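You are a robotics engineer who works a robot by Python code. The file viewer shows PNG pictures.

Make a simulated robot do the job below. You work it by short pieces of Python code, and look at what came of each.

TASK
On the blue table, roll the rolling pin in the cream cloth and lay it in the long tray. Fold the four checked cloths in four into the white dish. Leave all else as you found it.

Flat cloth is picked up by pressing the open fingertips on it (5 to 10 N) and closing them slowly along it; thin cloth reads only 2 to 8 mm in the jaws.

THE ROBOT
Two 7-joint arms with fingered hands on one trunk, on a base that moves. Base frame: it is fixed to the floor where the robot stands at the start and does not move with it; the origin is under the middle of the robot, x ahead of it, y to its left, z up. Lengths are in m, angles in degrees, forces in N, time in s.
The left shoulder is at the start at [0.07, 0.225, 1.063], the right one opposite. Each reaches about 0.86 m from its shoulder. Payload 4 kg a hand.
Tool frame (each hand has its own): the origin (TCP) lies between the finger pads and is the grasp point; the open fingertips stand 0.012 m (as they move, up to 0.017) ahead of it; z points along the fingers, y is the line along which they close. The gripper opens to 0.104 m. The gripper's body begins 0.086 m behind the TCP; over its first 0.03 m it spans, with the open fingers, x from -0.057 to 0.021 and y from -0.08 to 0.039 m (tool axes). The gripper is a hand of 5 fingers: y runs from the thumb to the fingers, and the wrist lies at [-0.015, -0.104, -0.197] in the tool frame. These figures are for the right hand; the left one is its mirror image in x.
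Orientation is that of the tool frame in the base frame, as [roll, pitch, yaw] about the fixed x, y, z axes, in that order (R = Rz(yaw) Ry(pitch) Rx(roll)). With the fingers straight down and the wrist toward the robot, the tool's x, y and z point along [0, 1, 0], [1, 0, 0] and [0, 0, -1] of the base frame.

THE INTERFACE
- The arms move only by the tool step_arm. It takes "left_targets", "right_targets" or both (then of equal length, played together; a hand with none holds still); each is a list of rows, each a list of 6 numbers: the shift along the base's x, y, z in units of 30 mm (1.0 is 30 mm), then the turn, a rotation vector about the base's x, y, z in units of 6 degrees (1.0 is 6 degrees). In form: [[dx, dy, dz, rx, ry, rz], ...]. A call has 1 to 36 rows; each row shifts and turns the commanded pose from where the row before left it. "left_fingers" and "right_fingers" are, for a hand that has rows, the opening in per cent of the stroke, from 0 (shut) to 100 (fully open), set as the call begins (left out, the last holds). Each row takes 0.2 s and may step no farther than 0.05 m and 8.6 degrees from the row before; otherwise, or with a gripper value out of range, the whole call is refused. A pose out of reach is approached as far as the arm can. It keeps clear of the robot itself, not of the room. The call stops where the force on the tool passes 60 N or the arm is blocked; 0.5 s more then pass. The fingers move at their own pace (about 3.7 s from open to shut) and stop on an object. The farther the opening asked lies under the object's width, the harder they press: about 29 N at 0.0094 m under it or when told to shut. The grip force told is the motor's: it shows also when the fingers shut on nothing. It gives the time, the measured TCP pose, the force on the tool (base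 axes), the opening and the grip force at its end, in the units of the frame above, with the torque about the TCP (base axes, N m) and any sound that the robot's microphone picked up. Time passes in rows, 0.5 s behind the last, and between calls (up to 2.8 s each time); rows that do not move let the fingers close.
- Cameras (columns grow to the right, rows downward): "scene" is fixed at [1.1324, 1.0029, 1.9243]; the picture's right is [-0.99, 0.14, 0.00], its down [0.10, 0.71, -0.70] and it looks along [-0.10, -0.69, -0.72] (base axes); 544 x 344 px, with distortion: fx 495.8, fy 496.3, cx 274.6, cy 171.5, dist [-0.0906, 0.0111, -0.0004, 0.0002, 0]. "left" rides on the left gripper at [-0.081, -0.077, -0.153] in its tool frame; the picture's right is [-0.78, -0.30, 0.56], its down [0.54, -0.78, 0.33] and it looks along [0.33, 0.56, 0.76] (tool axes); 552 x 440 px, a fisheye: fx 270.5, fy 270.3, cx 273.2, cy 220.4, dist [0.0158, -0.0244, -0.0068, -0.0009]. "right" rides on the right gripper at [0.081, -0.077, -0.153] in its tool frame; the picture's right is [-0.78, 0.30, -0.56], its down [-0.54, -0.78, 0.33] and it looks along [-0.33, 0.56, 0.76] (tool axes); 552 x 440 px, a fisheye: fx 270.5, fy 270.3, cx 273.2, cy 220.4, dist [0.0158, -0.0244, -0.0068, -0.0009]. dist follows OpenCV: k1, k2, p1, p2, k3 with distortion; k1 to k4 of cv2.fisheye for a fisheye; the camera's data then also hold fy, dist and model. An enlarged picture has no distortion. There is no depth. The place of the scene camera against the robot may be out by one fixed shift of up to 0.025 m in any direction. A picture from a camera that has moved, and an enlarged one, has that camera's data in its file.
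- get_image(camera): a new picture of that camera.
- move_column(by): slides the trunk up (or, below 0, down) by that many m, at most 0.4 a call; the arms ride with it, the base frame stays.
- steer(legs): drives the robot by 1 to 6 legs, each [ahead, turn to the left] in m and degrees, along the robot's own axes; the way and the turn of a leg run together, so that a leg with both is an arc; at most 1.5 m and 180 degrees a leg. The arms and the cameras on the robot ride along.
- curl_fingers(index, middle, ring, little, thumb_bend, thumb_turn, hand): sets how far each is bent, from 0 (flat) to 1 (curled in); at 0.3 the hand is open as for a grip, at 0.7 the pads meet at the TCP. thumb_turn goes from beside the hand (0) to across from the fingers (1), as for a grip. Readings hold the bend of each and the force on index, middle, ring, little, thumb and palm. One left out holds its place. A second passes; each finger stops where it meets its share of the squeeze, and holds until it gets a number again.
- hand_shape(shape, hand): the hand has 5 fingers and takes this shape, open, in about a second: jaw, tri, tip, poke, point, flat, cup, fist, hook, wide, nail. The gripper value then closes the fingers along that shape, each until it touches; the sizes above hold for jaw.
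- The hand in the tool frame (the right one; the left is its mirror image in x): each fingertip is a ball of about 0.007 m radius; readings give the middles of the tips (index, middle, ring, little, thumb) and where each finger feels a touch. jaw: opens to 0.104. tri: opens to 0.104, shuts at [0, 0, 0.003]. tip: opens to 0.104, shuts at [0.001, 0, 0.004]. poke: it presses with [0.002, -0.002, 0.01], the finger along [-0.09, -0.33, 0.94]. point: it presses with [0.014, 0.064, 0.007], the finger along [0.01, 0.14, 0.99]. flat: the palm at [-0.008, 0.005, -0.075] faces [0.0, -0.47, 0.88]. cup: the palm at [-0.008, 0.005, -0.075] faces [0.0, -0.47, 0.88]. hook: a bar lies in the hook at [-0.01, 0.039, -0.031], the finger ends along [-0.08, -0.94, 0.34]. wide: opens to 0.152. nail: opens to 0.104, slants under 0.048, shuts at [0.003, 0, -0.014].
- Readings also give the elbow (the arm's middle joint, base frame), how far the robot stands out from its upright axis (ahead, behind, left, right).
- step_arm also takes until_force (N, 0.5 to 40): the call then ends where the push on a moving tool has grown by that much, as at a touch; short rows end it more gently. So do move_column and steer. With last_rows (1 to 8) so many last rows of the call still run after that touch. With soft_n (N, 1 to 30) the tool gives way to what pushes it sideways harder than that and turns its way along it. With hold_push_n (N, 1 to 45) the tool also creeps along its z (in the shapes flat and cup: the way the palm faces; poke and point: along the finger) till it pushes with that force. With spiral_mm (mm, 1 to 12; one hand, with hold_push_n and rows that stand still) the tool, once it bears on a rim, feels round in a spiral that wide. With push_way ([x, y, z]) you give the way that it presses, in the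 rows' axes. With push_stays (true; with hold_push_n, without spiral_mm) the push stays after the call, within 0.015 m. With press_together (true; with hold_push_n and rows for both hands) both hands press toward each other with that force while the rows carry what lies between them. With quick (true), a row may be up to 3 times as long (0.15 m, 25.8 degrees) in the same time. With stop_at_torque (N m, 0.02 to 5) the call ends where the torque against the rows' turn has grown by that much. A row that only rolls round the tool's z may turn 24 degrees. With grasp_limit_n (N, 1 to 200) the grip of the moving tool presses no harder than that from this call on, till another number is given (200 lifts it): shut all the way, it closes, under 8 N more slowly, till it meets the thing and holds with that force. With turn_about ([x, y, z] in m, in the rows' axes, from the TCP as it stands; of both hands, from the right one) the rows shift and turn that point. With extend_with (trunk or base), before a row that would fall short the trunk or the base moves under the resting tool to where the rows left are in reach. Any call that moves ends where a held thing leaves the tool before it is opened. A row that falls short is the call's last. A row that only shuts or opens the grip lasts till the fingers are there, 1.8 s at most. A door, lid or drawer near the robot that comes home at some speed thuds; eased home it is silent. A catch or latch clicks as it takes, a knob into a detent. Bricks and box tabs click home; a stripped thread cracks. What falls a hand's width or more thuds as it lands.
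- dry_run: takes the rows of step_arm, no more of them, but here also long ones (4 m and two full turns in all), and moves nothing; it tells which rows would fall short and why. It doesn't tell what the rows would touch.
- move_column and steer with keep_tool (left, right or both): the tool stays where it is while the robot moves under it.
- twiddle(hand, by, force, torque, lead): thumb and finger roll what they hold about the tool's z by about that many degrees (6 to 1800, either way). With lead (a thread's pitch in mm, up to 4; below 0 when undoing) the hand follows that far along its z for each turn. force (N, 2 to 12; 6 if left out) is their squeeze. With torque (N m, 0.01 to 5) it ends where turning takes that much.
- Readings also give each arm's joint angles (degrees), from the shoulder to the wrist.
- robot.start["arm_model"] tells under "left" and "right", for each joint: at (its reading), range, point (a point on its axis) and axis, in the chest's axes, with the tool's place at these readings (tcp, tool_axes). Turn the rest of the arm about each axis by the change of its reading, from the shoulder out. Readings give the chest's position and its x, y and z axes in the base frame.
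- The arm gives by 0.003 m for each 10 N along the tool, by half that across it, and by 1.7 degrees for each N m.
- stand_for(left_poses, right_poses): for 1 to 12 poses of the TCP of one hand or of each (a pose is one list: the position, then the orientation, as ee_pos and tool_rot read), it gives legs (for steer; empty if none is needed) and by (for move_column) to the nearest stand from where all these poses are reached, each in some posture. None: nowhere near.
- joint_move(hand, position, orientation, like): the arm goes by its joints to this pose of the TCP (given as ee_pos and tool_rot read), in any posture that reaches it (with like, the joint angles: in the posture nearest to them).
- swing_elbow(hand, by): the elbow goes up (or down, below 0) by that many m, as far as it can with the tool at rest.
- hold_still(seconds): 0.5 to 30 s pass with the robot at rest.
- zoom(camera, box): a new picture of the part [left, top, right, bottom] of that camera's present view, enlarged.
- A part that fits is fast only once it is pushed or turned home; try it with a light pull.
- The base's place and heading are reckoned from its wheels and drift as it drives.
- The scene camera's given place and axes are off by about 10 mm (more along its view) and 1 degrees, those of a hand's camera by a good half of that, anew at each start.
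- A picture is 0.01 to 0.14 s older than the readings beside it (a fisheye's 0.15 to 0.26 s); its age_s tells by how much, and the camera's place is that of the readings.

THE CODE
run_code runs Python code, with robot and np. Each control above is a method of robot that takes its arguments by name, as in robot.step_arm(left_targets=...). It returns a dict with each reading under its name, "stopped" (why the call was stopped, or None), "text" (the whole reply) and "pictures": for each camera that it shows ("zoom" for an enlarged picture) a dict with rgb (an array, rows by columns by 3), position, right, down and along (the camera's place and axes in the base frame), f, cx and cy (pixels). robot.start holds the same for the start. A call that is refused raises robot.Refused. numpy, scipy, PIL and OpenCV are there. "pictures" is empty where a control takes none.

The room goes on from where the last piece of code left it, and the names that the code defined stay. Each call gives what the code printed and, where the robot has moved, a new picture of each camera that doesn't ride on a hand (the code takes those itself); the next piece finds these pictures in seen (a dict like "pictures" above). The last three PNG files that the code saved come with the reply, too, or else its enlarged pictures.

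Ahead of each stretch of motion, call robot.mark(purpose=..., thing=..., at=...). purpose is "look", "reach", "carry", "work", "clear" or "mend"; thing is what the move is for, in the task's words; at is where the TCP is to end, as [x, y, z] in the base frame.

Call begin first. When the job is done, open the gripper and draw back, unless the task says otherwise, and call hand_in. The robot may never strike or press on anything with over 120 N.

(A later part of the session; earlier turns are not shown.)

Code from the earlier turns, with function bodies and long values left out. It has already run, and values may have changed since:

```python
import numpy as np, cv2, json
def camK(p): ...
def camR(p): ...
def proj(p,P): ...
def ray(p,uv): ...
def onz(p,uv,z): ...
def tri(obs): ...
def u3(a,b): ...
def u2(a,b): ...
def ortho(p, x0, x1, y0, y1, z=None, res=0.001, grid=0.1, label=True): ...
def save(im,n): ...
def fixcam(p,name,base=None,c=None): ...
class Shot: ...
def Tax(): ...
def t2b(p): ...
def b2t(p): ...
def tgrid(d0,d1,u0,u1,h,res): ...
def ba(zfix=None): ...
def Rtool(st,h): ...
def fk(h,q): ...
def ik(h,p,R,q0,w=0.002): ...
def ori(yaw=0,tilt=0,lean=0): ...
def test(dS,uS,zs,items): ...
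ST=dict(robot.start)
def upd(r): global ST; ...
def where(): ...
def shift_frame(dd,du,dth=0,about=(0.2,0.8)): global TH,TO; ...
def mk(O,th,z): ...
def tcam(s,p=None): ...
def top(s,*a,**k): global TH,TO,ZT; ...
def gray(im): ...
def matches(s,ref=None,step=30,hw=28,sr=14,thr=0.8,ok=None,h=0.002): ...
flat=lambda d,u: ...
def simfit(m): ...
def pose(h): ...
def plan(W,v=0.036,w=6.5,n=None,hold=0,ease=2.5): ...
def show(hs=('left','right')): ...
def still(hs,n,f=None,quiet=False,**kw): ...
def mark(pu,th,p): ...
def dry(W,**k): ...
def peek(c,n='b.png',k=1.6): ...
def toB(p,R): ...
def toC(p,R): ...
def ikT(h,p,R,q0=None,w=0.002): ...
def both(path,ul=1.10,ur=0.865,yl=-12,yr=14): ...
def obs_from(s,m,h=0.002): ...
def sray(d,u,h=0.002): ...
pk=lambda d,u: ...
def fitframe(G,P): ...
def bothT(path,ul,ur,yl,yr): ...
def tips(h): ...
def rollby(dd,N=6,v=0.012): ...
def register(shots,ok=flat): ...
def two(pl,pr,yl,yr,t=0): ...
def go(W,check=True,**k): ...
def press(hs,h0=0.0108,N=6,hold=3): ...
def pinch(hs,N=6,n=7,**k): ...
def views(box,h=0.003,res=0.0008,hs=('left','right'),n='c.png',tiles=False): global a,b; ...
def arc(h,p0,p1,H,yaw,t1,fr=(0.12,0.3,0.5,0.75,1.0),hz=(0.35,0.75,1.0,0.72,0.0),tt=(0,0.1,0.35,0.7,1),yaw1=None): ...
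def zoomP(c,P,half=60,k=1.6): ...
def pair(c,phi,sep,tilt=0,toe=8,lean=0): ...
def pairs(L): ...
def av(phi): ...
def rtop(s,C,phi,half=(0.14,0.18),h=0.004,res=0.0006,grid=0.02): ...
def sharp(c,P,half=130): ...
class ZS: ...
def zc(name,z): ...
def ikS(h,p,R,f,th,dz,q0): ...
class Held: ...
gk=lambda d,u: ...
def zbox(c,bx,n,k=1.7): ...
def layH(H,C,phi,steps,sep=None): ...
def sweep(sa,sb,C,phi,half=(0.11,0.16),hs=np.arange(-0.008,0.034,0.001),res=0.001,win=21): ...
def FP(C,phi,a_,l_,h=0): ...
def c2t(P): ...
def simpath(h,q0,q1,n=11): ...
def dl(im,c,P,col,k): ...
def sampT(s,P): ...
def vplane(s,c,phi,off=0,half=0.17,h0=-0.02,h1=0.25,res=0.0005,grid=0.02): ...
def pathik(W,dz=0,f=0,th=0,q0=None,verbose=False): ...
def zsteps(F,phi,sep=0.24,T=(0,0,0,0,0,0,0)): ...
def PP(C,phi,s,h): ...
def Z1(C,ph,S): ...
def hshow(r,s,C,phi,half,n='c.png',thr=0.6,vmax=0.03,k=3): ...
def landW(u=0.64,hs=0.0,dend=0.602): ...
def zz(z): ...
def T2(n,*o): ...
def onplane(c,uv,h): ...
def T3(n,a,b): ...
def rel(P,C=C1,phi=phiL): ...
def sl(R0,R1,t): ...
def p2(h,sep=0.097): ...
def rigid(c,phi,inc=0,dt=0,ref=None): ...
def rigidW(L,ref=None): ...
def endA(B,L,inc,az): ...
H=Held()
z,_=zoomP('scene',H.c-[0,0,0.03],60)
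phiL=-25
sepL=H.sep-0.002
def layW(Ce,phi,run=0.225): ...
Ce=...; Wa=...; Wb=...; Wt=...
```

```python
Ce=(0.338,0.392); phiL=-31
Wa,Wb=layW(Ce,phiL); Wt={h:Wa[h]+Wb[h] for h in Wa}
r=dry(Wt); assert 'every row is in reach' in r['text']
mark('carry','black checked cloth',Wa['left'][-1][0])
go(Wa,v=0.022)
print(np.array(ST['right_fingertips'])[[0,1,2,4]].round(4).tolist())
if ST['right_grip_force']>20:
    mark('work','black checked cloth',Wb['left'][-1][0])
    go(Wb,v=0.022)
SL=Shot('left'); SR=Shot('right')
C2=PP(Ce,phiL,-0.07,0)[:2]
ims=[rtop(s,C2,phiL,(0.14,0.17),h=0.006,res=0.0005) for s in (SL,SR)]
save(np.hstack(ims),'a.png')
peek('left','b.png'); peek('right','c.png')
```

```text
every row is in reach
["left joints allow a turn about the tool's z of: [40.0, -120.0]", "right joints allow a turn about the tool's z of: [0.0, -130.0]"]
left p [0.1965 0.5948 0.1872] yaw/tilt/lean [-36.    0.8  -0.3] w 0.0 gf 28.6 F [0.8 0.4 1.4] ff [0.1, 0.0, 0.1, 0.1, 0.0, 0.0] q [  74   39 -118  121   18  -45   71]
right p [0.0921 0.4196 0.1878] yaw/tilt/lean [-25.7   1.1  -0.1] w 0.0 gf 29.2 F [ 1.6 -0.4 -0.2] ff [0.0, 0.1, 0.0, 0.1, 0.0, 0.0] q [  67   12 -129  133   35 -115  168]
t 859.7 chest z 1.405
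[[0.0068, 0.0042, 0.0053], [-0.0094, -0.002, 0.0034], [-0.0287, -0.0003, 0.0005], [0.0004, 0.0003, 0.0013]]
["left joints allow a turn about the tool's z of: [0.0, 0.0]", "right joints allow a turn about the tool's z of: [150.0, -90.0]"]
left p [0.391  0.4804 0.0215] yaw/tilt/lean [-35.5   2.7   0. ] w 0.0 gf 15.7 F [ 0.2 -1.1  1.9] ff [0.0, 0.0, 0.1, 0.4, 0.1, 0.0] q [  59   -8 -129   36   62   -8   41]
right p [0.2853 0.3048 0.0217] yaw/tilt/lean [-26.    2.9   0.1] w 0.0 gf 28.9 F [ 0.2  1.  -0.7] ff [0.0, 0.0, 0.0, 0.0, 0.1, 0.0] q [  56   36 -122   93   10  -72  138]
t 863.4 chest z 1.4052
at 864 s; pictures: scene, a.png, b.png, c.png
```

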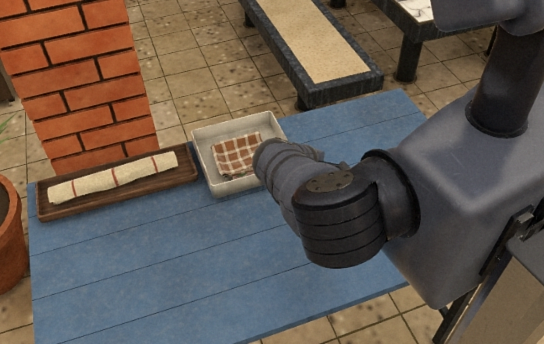

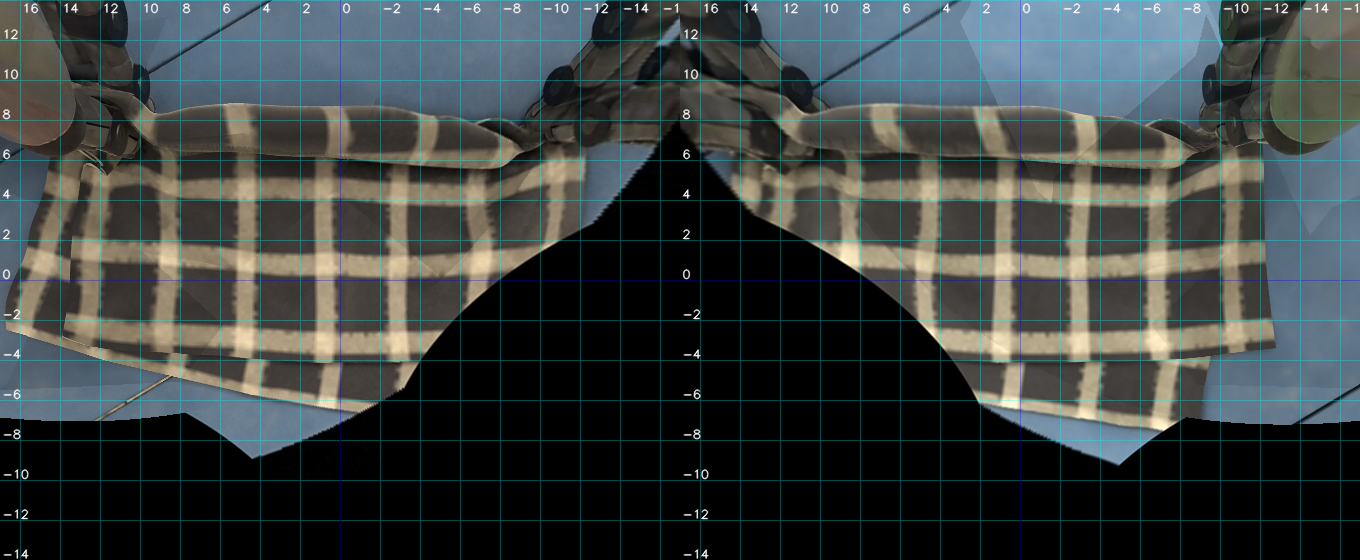

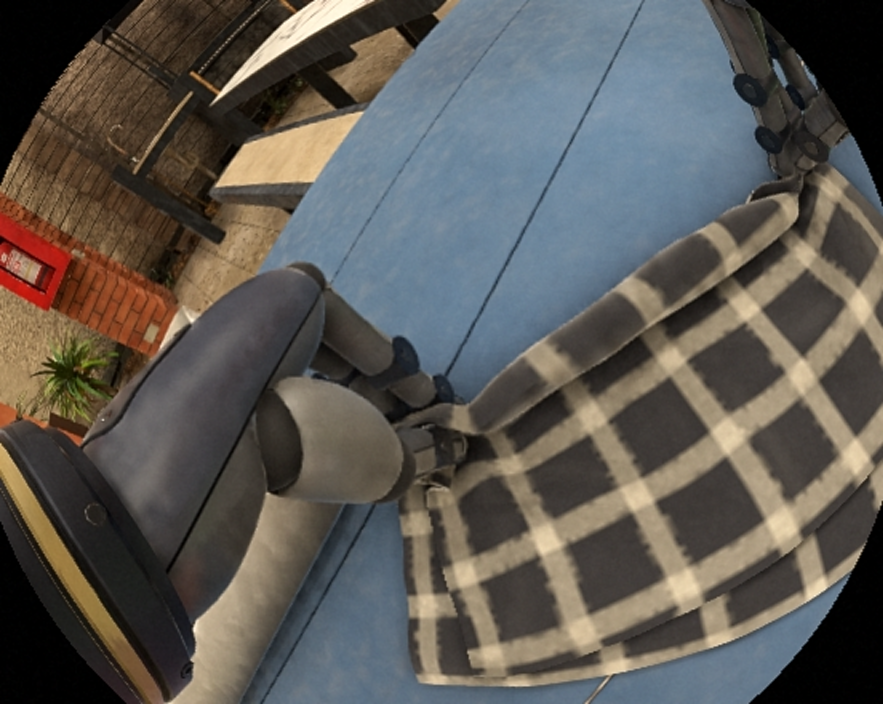

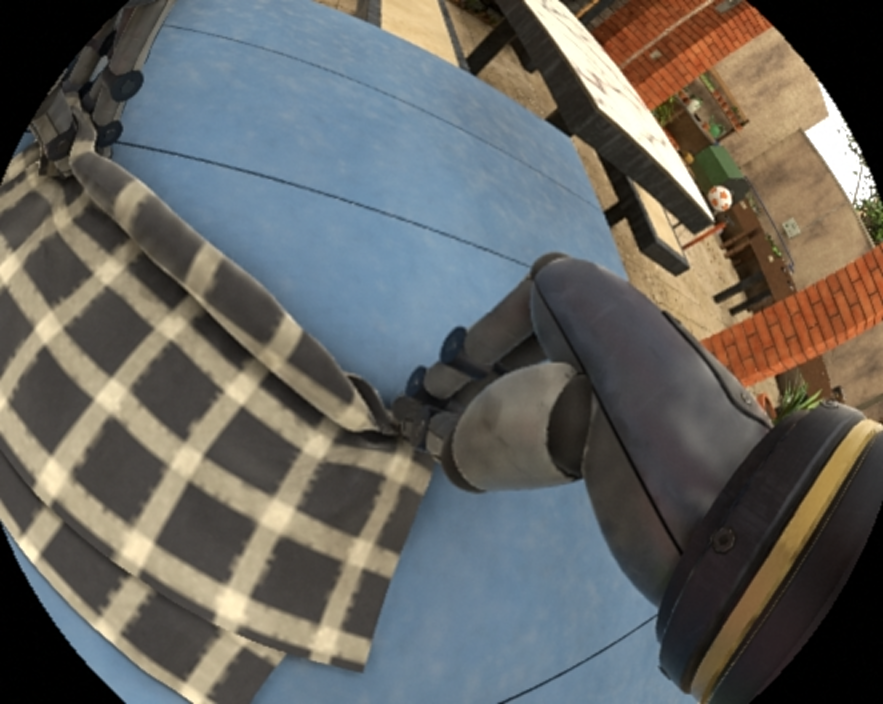

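```python
print(tips('left')); print(np.array(ST['left_fingertips'])[[0,1,2,4]].round(4).tolist(), ST['left_finger forces'])
SS=Shot('scene')
ims=[top(s,0.33,0.53,0.42,0.62,h=0.06,res=0.0004,grid=0.02) for s in (SL,SR,SS)]
save(np.hstack(ims),'a.png')
z,_=zoomP('right',(0.42,0.50,0.04),50); save(cv2.resize(z['rgb'],None,fx=1.5,fy=1.5),'b.png')
```

```text
[[0.3924 0.4709 0.0172]
 [0.398  0.4873 0.0187]
 [0.407  0.5032 0.0214]
 [0.4163 0.5137 0.0331]
 [0.3867 0.4826 0.0184]]
[[-0.0069, 0.0065, 0.0046], [0.0097, 0.0016, 0.0029], [0.0279, -0.0002, 0.0001], [-0.0007, -0.0049, 0.0029]] [0.0, 0.0, 0.1, 0.4, 0.1, 0.0]
at 864 s; pictures: a.png, b.png
```

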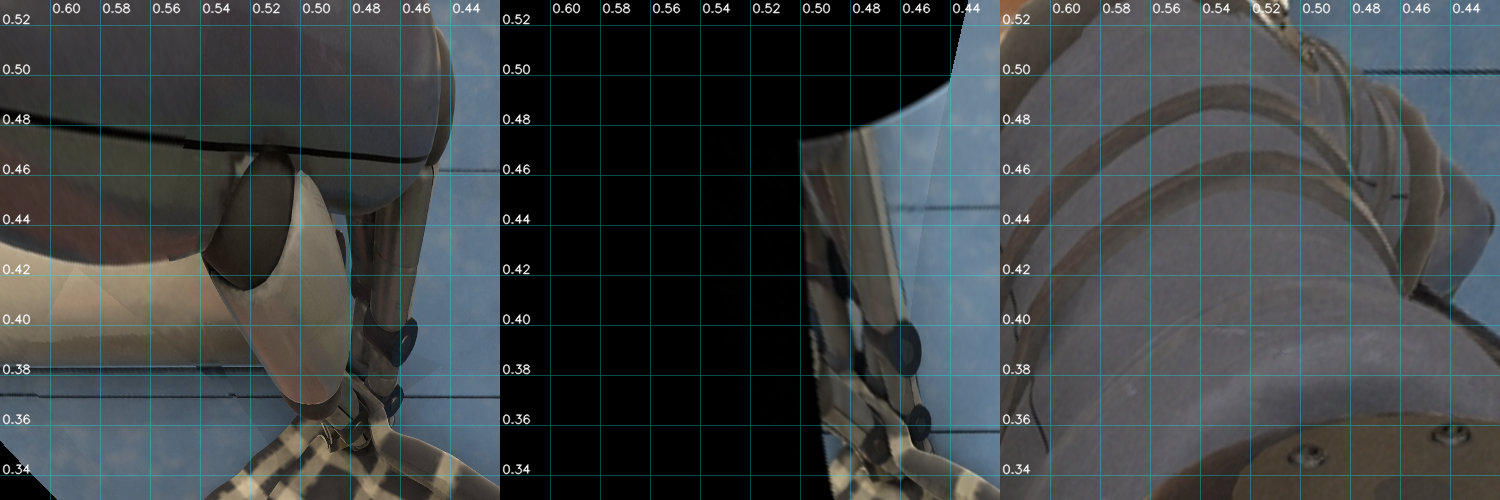

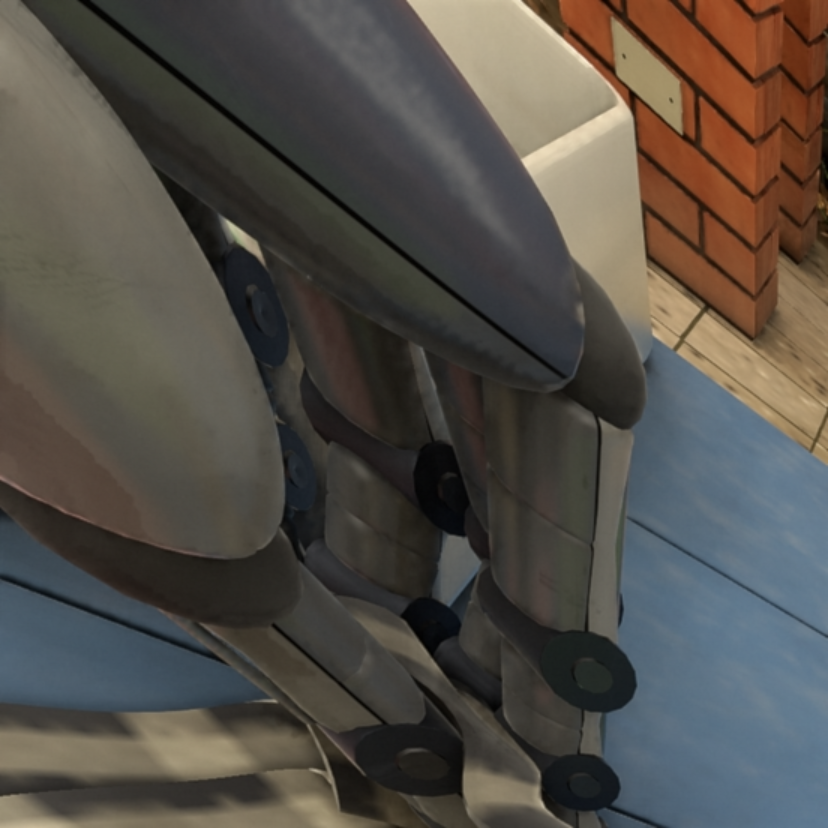

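```python
pL,RL=pose('left'); pR,RR=pose('right')
Rr=ori(phiL+2,11,0)
th=np.array([-0.0,-0.0225,0.0027])
T0=FP(C2,phiL,-0.020,-0.114,0.0); pr=T0-Rr@th*np.array([1,1,0])+[0,0,0.022]
pL2=pL+[-0.006,-0.013,0]
mark('mend','black checked cloth',pr)
go({'left':[(pL2,RL)],'right':[(pR+[0,0,0.002],RR)]},f={'right':31},n=3,hold=2,check=False,quiet=True)
go({'right':[(pR+0.008*av(phiL)+[0,0,0.04],RR),(pr+[0,0,0.03],Rr),(pr,Rr)]},v=0.025)
show(['left']); print([rel(t,C2).tolist() for t in tips('right')[[0,1,2,4]]])
SL=Shot('left'); SR=Shot('right')
ims=[rtop(s,C2,phiL,(0.14,0.18),h=0.004,res=0.0005) for s in (SL,SR)]
save(np.hstack(ims),'a.png')
z,_=zoomP('right',T0,90); save(cv2.resize(z['rgb'],None,fx=1.4,fy=1.4),'b.png')
```

```text
["left joints allow a turn about the tool's z of: [0.0, 0.0]", "right joints allow a turn about the tool's z of: [150.0, -360.0]"]
["right joints allow a turn about the tool's z of: [130.0, -360.0]"]
right p [0.2203 0.3301 0.0228] yaw/tilt/lean [-29.1  10.7  -0.4] w 0.0317 gf 0.2 F [ 0.1 -1.   0.3] ff [0.0, 0.0, 0.0, 0.0, 0.0, 0.0] q [  46   31 -119   97    2  -92  144]
t 867.6 chest z 1.4042
left p [0.3856 0.4673 0.0213] yaw/tilt/lean [-35.5   2.7   0. ] w 0.0 gf 28.5 F [ 1.  -0.5  0.4] ff [0.0, 0.0, 0.0, 0.0, 0.0, 0.1] q [  57   -8 -120   37   55  -12   39]
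t 867.6 chest z 1.4042
[[0.041, -0.102, 0.024], [0.043, -0.119, 0.024], [0.047, -0.135, 0.028], [-0.003, -0.117, 0.015]]
at 868 s; pictures: scene, a.png, b.png
```

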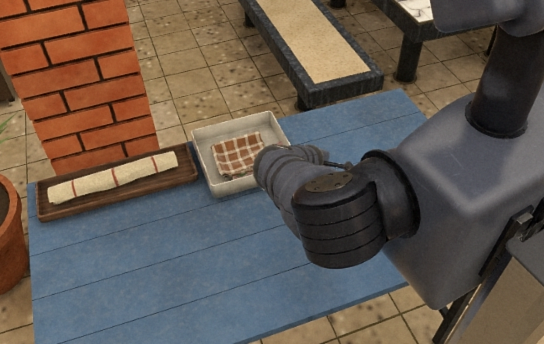

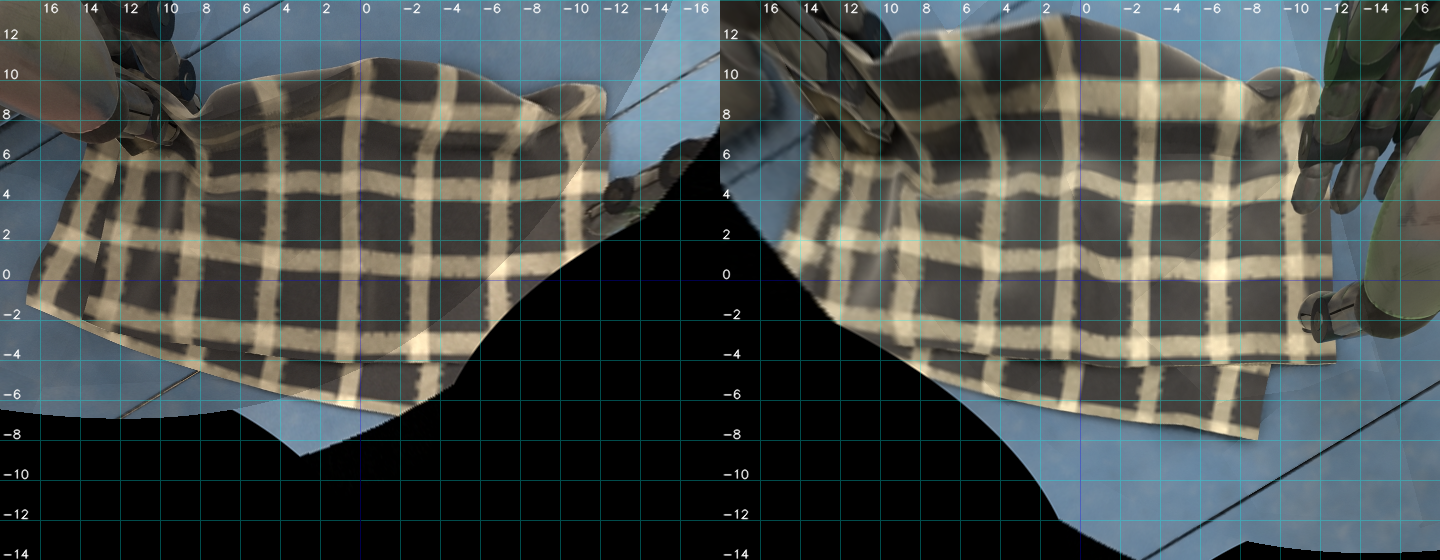

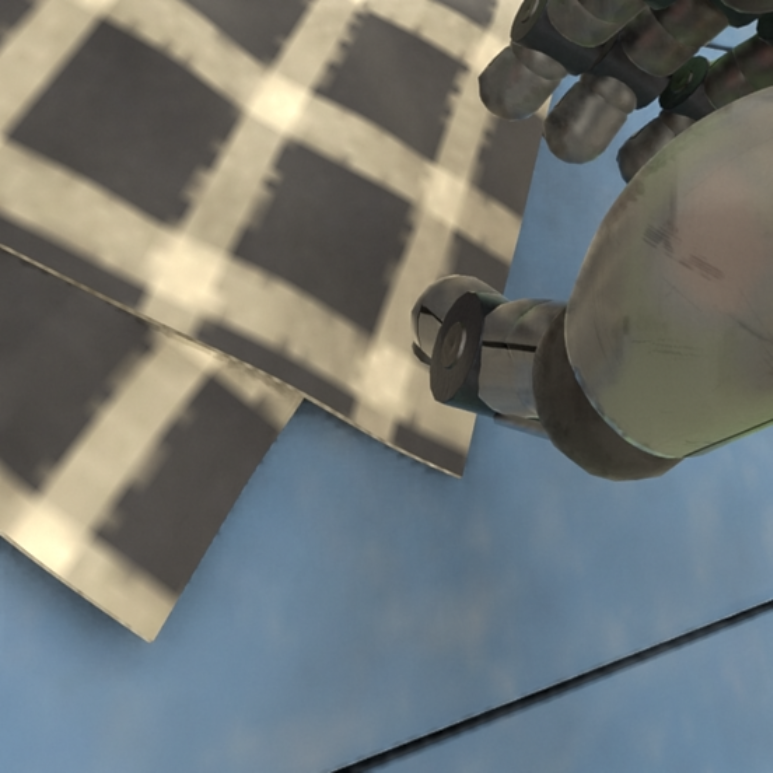

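```python
def rel(P,C=None,phi=None):
    C=C2 if C is None else C; phi=phiL if phi is None else phi
    v=np.array(P[:2])-np.array(C[:2]); return np.round([v@av(phi)[:2],v@av(phi+90)[:2],P[2]],3)
print(rel(tips('right')[4]))
pR,RR=pose('right')
mark('work','black checked cloth',pR-0.038*av(phiL)+0.012*av(phiL+90))
go({'right':[(pR-[0,0,0.0085],RR)]},n=2,hold=2,hold_push_n=4,check=False)
dv=Tax()@(-av(phiL)*0.038+av(phiL+90)*0.012)/0.03
wts=np.array([0.6,1.1,1.3,1.3,1.1,0.6]); wts=wts/wts.sum()
r=upd(robot.step_arm(right_targets=[[*(dv*w),0,0,0] for w in wts],hold_push_n=4)); print(r['stopped']); show()
print(rel(tips('right')[4]))
SL=Shot('left'); SR=Shot('right')
ims=[rtop(s,C2,phiL,(0.14,0.18),h=0.004,res=0.0005) for s in (SL,SR)]
save(np.hstack(ims),'a.png')
peek('left','b.png'); peek('right','c.png')
```

```text
[-0.022 -0.115  0.015]
["right joints allow a turn about the tool's z of: [120.0, -360.0]"]
right p [0.2202 0.3305 0.0156] yaw/tilt/lean [-29.1  10.5  -0.3] w 0.0306 gf 0.1 F [-2.1  0.1  5.4] ff [0.0, 0.1, 0.0, 0.0, 0.1, 0.0] q [  45   31 -118   95    2  -91  144]
t 868.9 chest z 1.4042
None
left p [0.385  0.4671 0.0217] yaw/tilt/lean [-35.5   2.7   0.1] w 0.0 gf 29.0 F [ 0.7 -0.4 -0.1] ff [0.1, 0.0, 0.0, 0.0, 0.0, 0.0] q [  57   -7 -120   37   55  -12   39]
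right p [0.1962 0.3599 0.0149] yaw/tilt/lean [-29.1  10.7  -0.3] w 0.0325 gf 0.0 F [ 2.1 -3.2  8.2] ff [0.1, 0.0, 0.0, 0.1, 0.0, 0.0] q [  42   26 -117   95    1  -96  145]
t 870.6 chest z 1.4043
[-0.057 -0.101  0.009]
at 871 s; pictures: scene, a.png, b.png, c.png
```

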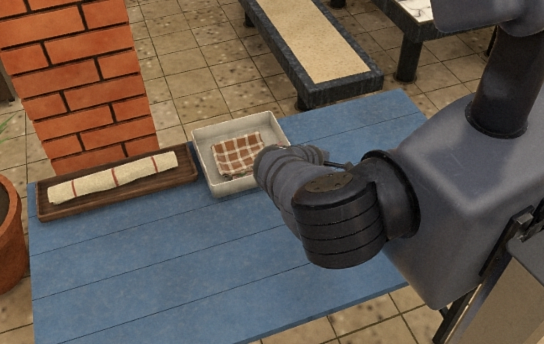

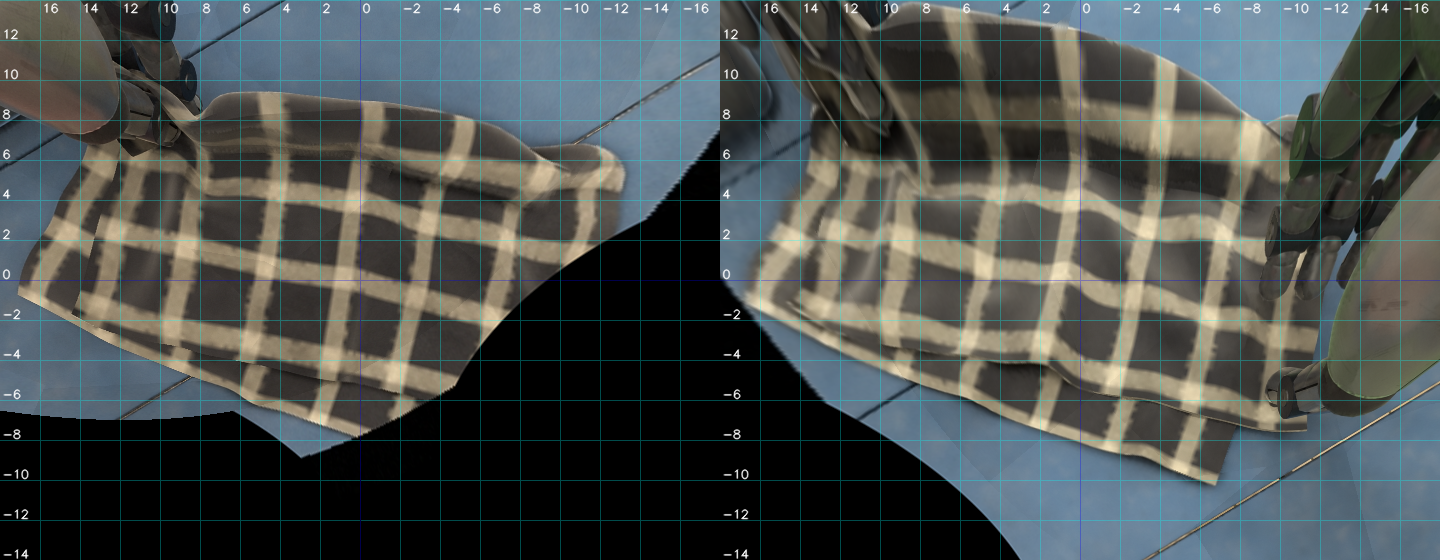

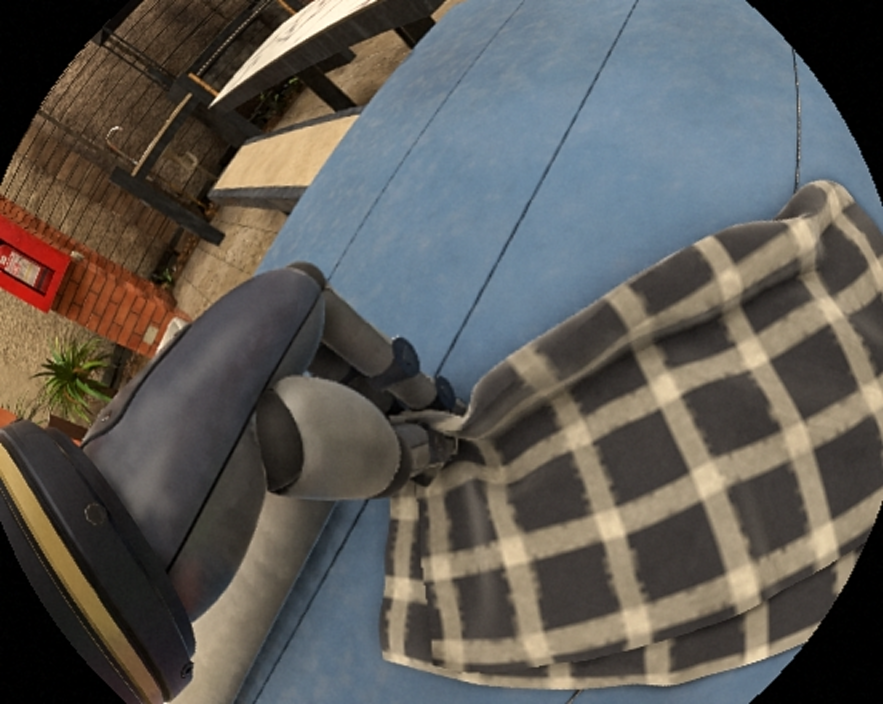

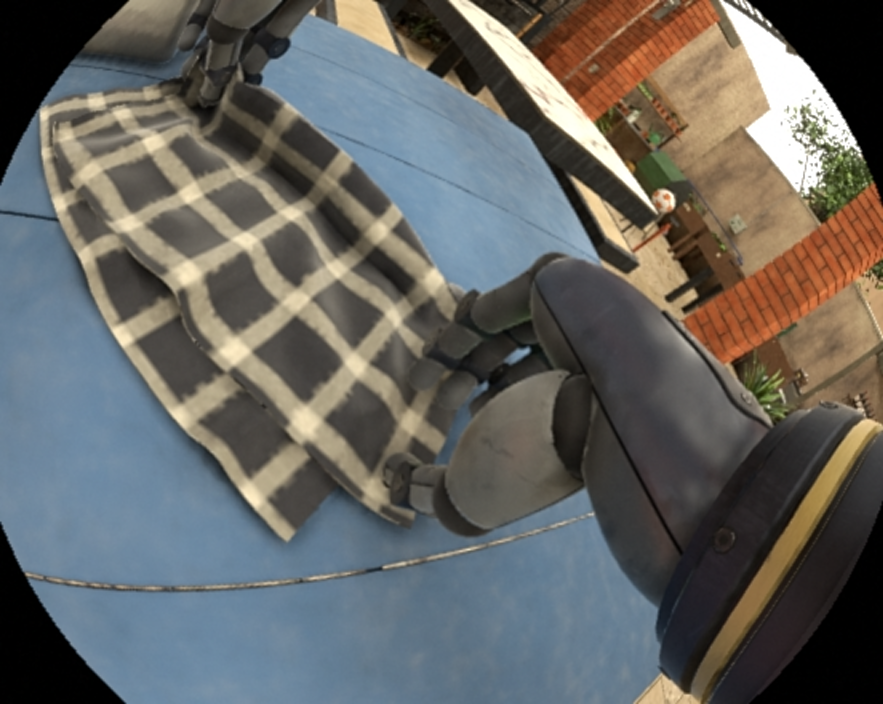

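```python
pL,RL=pose('left'); pR,RR=pose('right')
Rr=ori(phiL+10,11,4); Rl=ori(phiL-14,2,-2)
T1=FP(C2,phiL,-0.084,-0.050,0.0); pr=T1-Rr@th*np.array([1,1,0])+[0,0,0.023]
pl=FP(C2,phiL,0.008,0.090,0.021)
mark('mend','black checked cloth',pl)
go({'left':[(pL+[-0.004,0,0.002],RL)],'right':[(pR+[0,0,0.022],RR)]},f={'left':31},n=3,hold=2,check=False,quiet=True)
W={'left':[(pL+[0.002,-0.006,0.045],RL),(pl+[0,0,0.035],Rl),(pl,Rl)],'right':[((pR+pr)/2+[0,0,0.02],sl(RR,Rr,0.5)),(pr+[0,0,0.012],Rr),(pr,Rr)]}
go(W,v=0.022)
for h in ('left','right'): print([rel(t).tolist() for t in tips(h)[[0,1,2,4]]])
SL=Shot('left'); SR=Shot('right')
ims=[rtop(s,C2,phiL,(0.14,0.18),h=0.004,res=0.0005) for s in (SL,SR)]
save(np.hstack(ims),'a.png')
peek('left','b.png'); peek('right','c.png')
```

```text
["left joints allow a turn about the tool's z of: [0.0, -40.0]", "right joints allow a turn about the tool's z of: [70.0, -130.0]"]
["left joints allow a turn about the tool's z of: [0.0, -80.0]", "right joints allow a turn about the tool's z of: [110.0, -360.0]"]
left p [0.3308 0.5001 0.0215] yaw/tilt/lean [-45.2   1.9  -1.9] w 0.0334 gf 0.0 F [ 0.5 -0.2  0.7] ff [0.0, 0.1, 0.0, 0.0, 0.0, 0.0] q [  55    7 -110   56   54  -14   23]
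right p [0.2002 0.4206 0.0237] yaw/tilt/lean [-20.9  11.3   4. ] w 0.0317 gf 0.0 F [-1.3 -0.4  0.3] ff [0.0, 0.0, 0.0, 0.0, 0.0, 0.0] q [  43   21 -119   94   -3  -93  143]
t 874.2 chest z 1.4053
[[0.029, 0.077, 0.019], [0.034, 0.093, 0.018], [0.039, 0.111, 0.021], [-0.014, 0.095, 0.017]]
[[-0.041, -0.037, 0.025], [-0.039, -0.053, 0.024], [-0.035, -0.07, 0.027], [-0.086, -0.05, 0.016]]
at 874 s; pictures: scene, a.png, b.png, c.png
```

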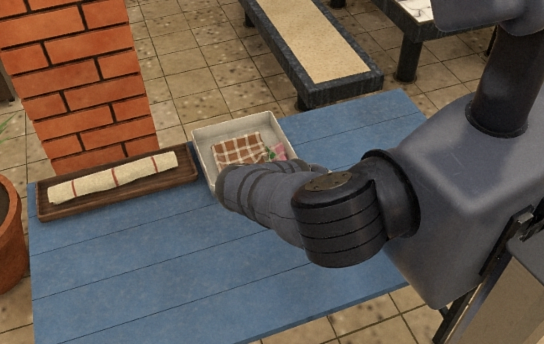

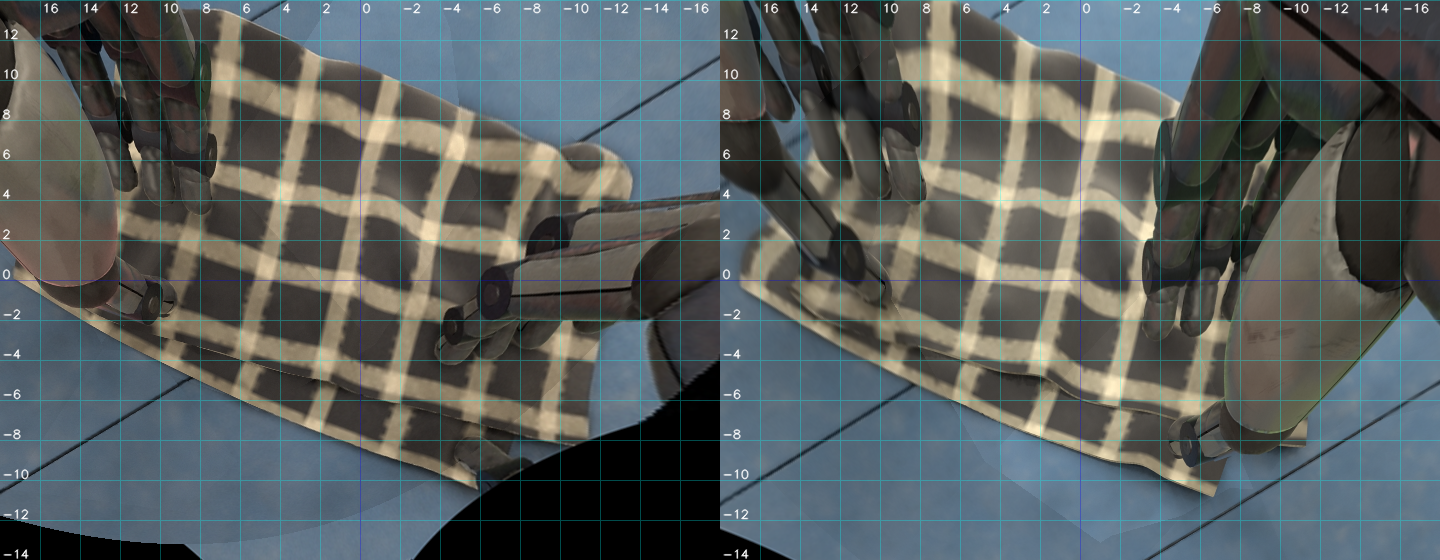

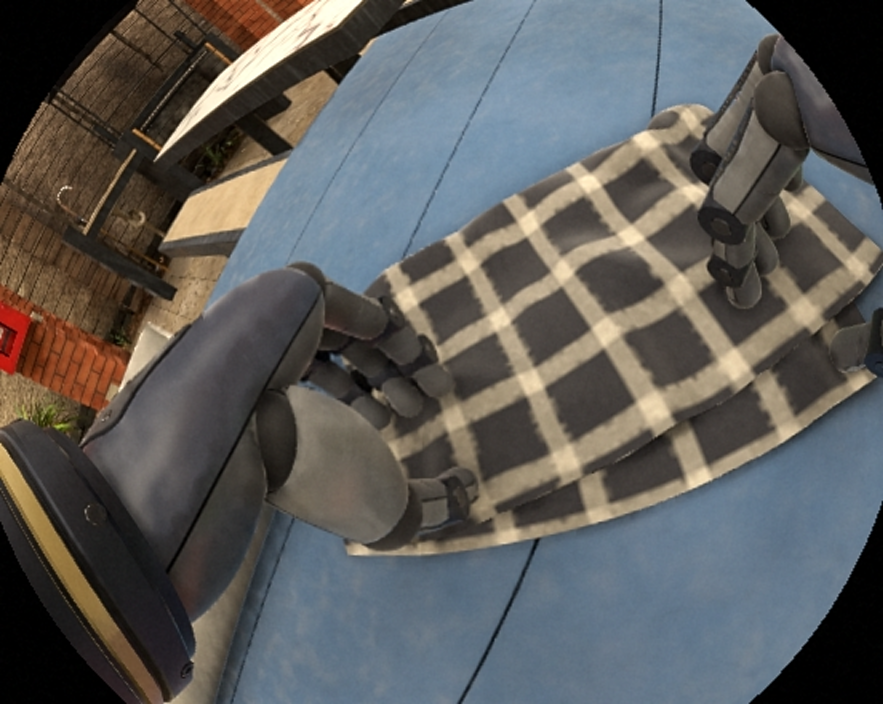

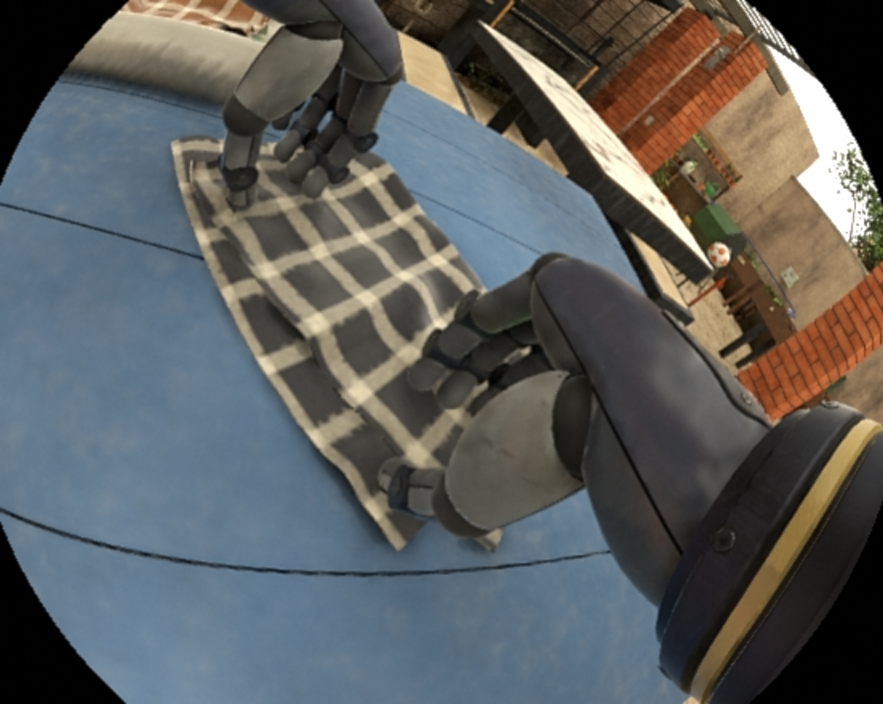

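```python
print(where())
for h in ['left','right']:
    print(h,pose(h)); print(tips(h))
print(C2,phiL)
```

```text
(np.float64(-0.18072790977468328), np.float64(0.4862453842763297), np.float64(8.996245765583211))
left (array([0.3308, 0.5001, 0.0215]), array([[ 0.7105,  0.7037, -0.0002],
       [ 0.703 , -0.7097, -0.0469],
       [-0.0332,  0.0331, -0.9989]]))
[[0.3429 0.4792 0.0192]
 [0.3554 0.4906 0.0179]
 [0.3685 0.5028 0.0213]
 [0.3796 0.5116 0.0328]
 [0.3146 0.517  0.017 ]]
right (array([0.2002, 0.4206, 0.0237]), array([[ 0.3429,  0.9163,  0.2069],
       [ 0.9369, -0.3496, -0.0047],
       [ 0.068 ,  0.1955, -0.9783]]))
[[0.2239 0.4176 0.0253]
 [0.2173 0.4025 0.0239]
 [0.2125 0.3861 0.0266]
 [0.2062 0.3722 0.0371]
 [0.1785 0.4292 0.0163]]
(np.float64(0.27799828895085216), np.float64(0.4280526652437038)) -31
at 874 s; pictures: none, as the robot has not moved
```

```python
sL=peek('left','a.png'); sR=peek('right','b.png')
sS=Shot('scene'); save(rtop(sS,C2,phiL,half=(0.2,0.24),res=0.0006),'c.png')
for h in ['left','right']: print(h,[rel(t).tolist() for t in tips(h)])
```

```text
left [[0.029, 0.077, 0.019], [0.034, 0.093, 0.018], [0.039, 0.111, 0.021], [0.044, 0.124, 0.033], [-0.014, 0.095, 0.017]]
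right [[-0.041, -0.037, 0.025], [-0.039, -0.053, 0.024], [-0.035, -0.07, 0.027], [-0.033, -0.085, 0.037], [-0.086, -0.05, 0.016]]
at 874 s; pictures: a.png, b.png, c.png
```

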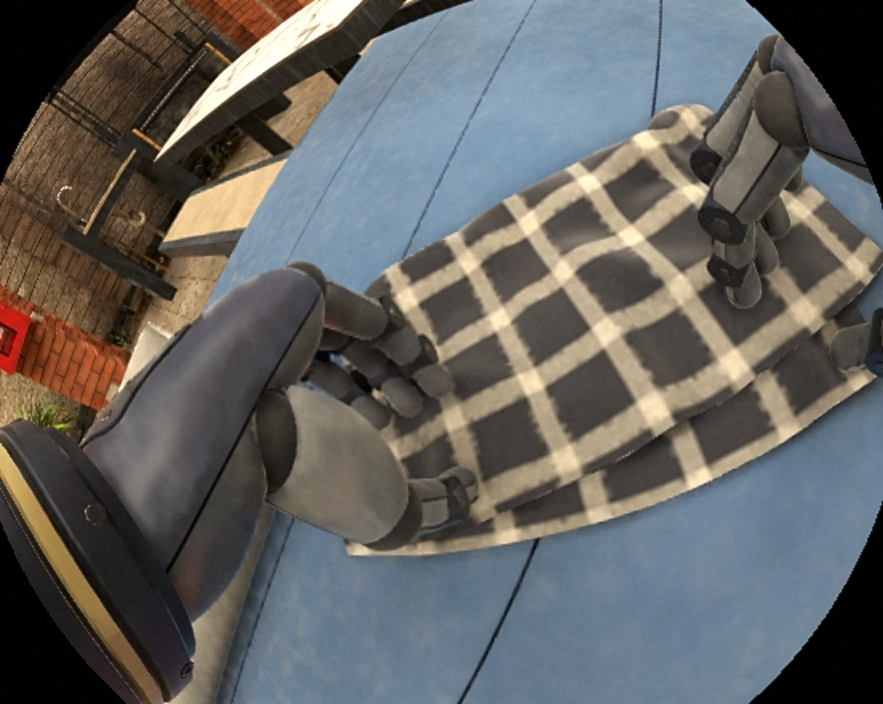

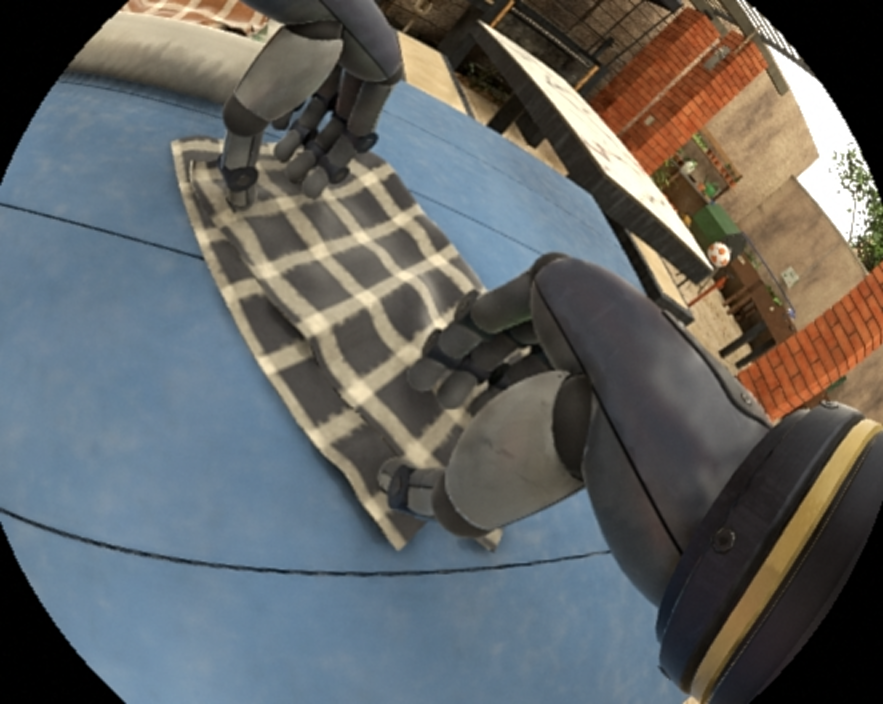

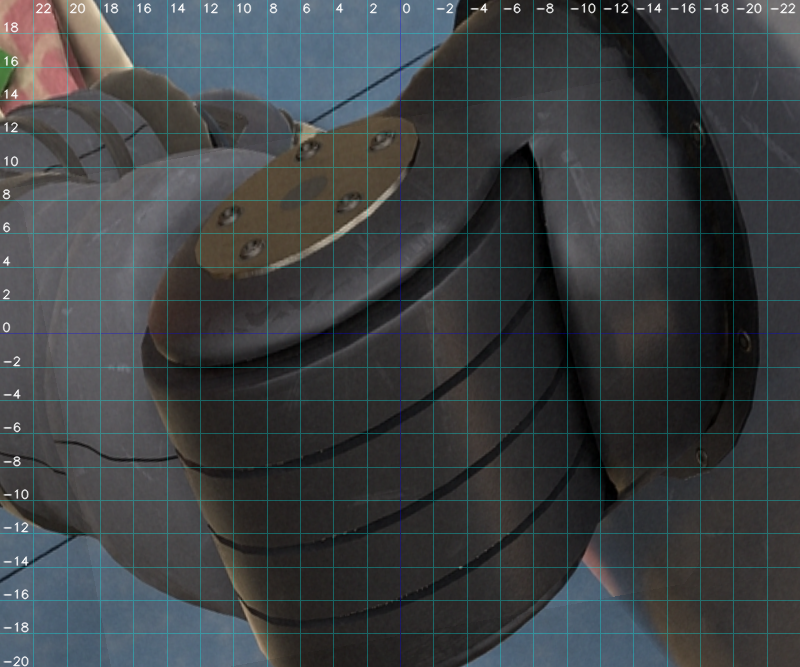

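```python
pl,Rl=pose('left'); pr,Rr=pose('right')
mark('mend','black checked cloth: align the two layers',pl+[0,0,-0.009])
r=go({'left':[(pl+[0,0,-0.0075],Rl)],'right':[(pr+[0,0,-0.008],Rr)]},n=2,hold=3,hold_push_n=4,check=False)
for h in ['left','right']: print(h,[rel(t).tolist() for t in tips(h)])
sL=peek('left','a.png'); sR=peek('right','b.png')
```

```text
["left joints allow a turn about the tool's z of: [0.0, 0.0]", "right joints allow a turn about the tool's z of: [110.0, -360.0]"]
left p [0.331  0.5001 0.0132] yaw/tilt/lean [-45.2   1.8  -1.9] w 0.0336 gf 0.0 F [-0.1  0.1  3.1] ff [0.0, 0.0, 0.0, 0.0, 0.0, 0.0] q [  55    6 -112   53   57  -12   21]
right p [0.1994 0.4212 0.0158] yaw/tilt/lean [-20.9  11.    4.2] w 0.0298 gf 0.1 F [-0.1 -1.1  5.2] ff [0.0, 0.0, 0.1, 0.1, 0.0, 0.0] q [  42   21 -119   93   -4  -92  143]
t 875.7 chest z 1.4053
left [[0.029, 0.077, 0.011], [0.034, 0.094, 0.01], [0.039, 0.111, 0.013], [0.044, 0.124, 0.024], [-0.014, 0.095, 0.009]]
right [[-0.042, -0.037, 0.017], [-0.04, -0.053, 0.016], [-0.036, -0.07, 0.018], [-0.034, -0.085, 0.029], [-0.086, -0.049, 0.009]]
at 876 s; pictures: scene, a.png, b.png
```

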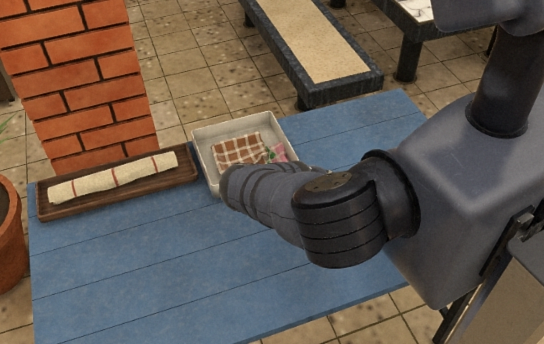

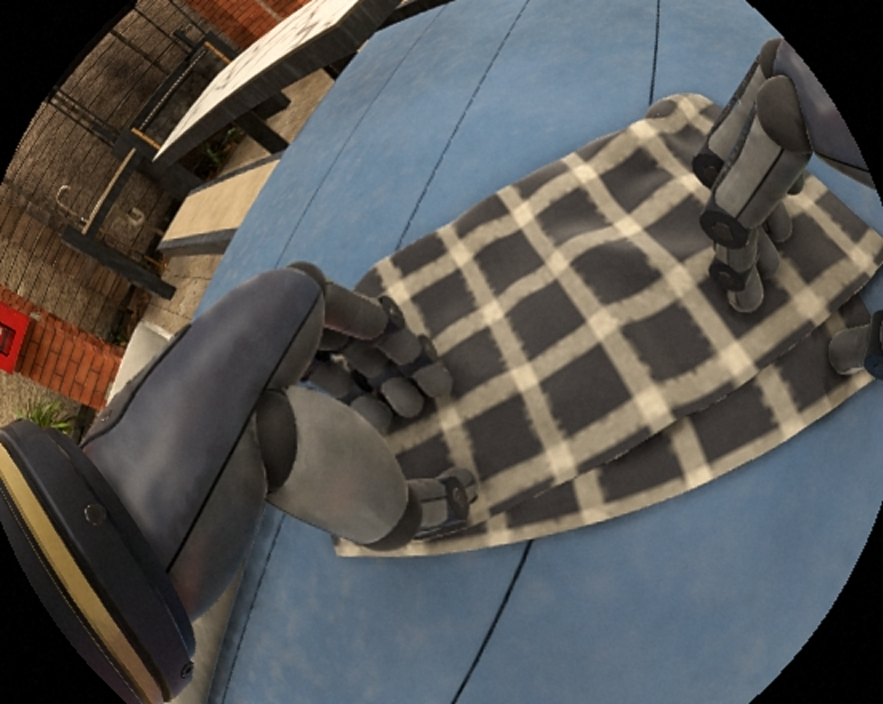

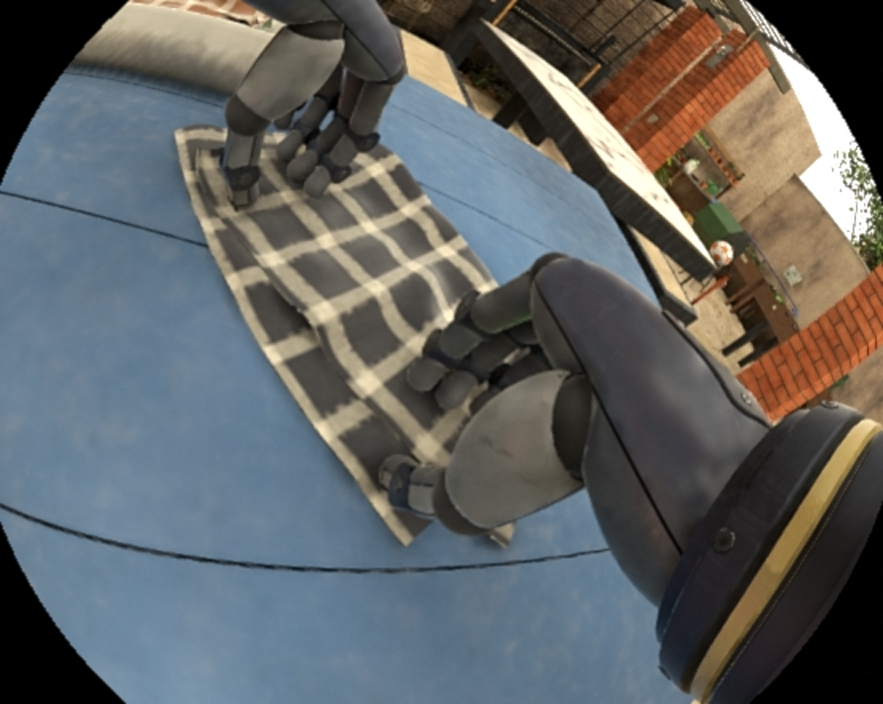

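```python
wts=np.array([0.5,1,1,1,1,1,0.5]); wts=wts/wts.sum()
vl=0.002*av(phiL)+0.018*av(phiL+90); vr=0.008*av(phiL)-0.023*av(phiL+90)
mark('mend','black checked cloth: align the two layers',pose('left')[0]+vl)
dl=Tax()@vl/0.03; dr=Tax()@vr/0.03
r=upd(robot.step_arm(left_targets=[[*(dl*w),0,0,0] for w in wts],right_targets=[[*(dr*w),0,0,0] for w in wts],hold_push_n=4))
print(r['stopped']); show()
for h in ['left','right']: print(h,[rel(t).tolist() for t in tips(h)])
sL=peek('left','a.png'); sR=peek('right','b.png')
```

```text
None
left p [0.3425 0.5141 0.013 ] yaw/tilt/lean [-45.2   1.9  -1.9] w 0.0348 gf 7.5 F [-1.2 -1.8  2.2] ff [0.0, 0.0, 0.0, 0.0, 0.0, 0.0] q [  58    4 -119   51   70   -8   14]
right p [0.1963 0.3989 0.0153] yaw/tilt/lean [-21.   11.    4.5] w 0.0312 gf 0.0 F [1.4 2.6 3.3] ff [0.0, 0.0, 0.0, 0.0, 0.0, 0.1] q [  42   24 -120   95   -6  -91  144]
t 877.6 chest z 1.4052
left [[0.032, 0.095, 0.011], [0.037, 0.112, 0.009], [0.04, 0.129, 0.013], [0.046, 0.143, 0.024], [-0.013, 0.113, 0.01]]
right [[-0.033, -0.058, 0.017], [-0.031, -0.074, 0.015], [-0.027, -0.09, 0.018], [-0.025, -0.106, 0.028], [-0.077, -0.07, 0.008]]
at 878 s; pictures: scene, a.png, b.png
```

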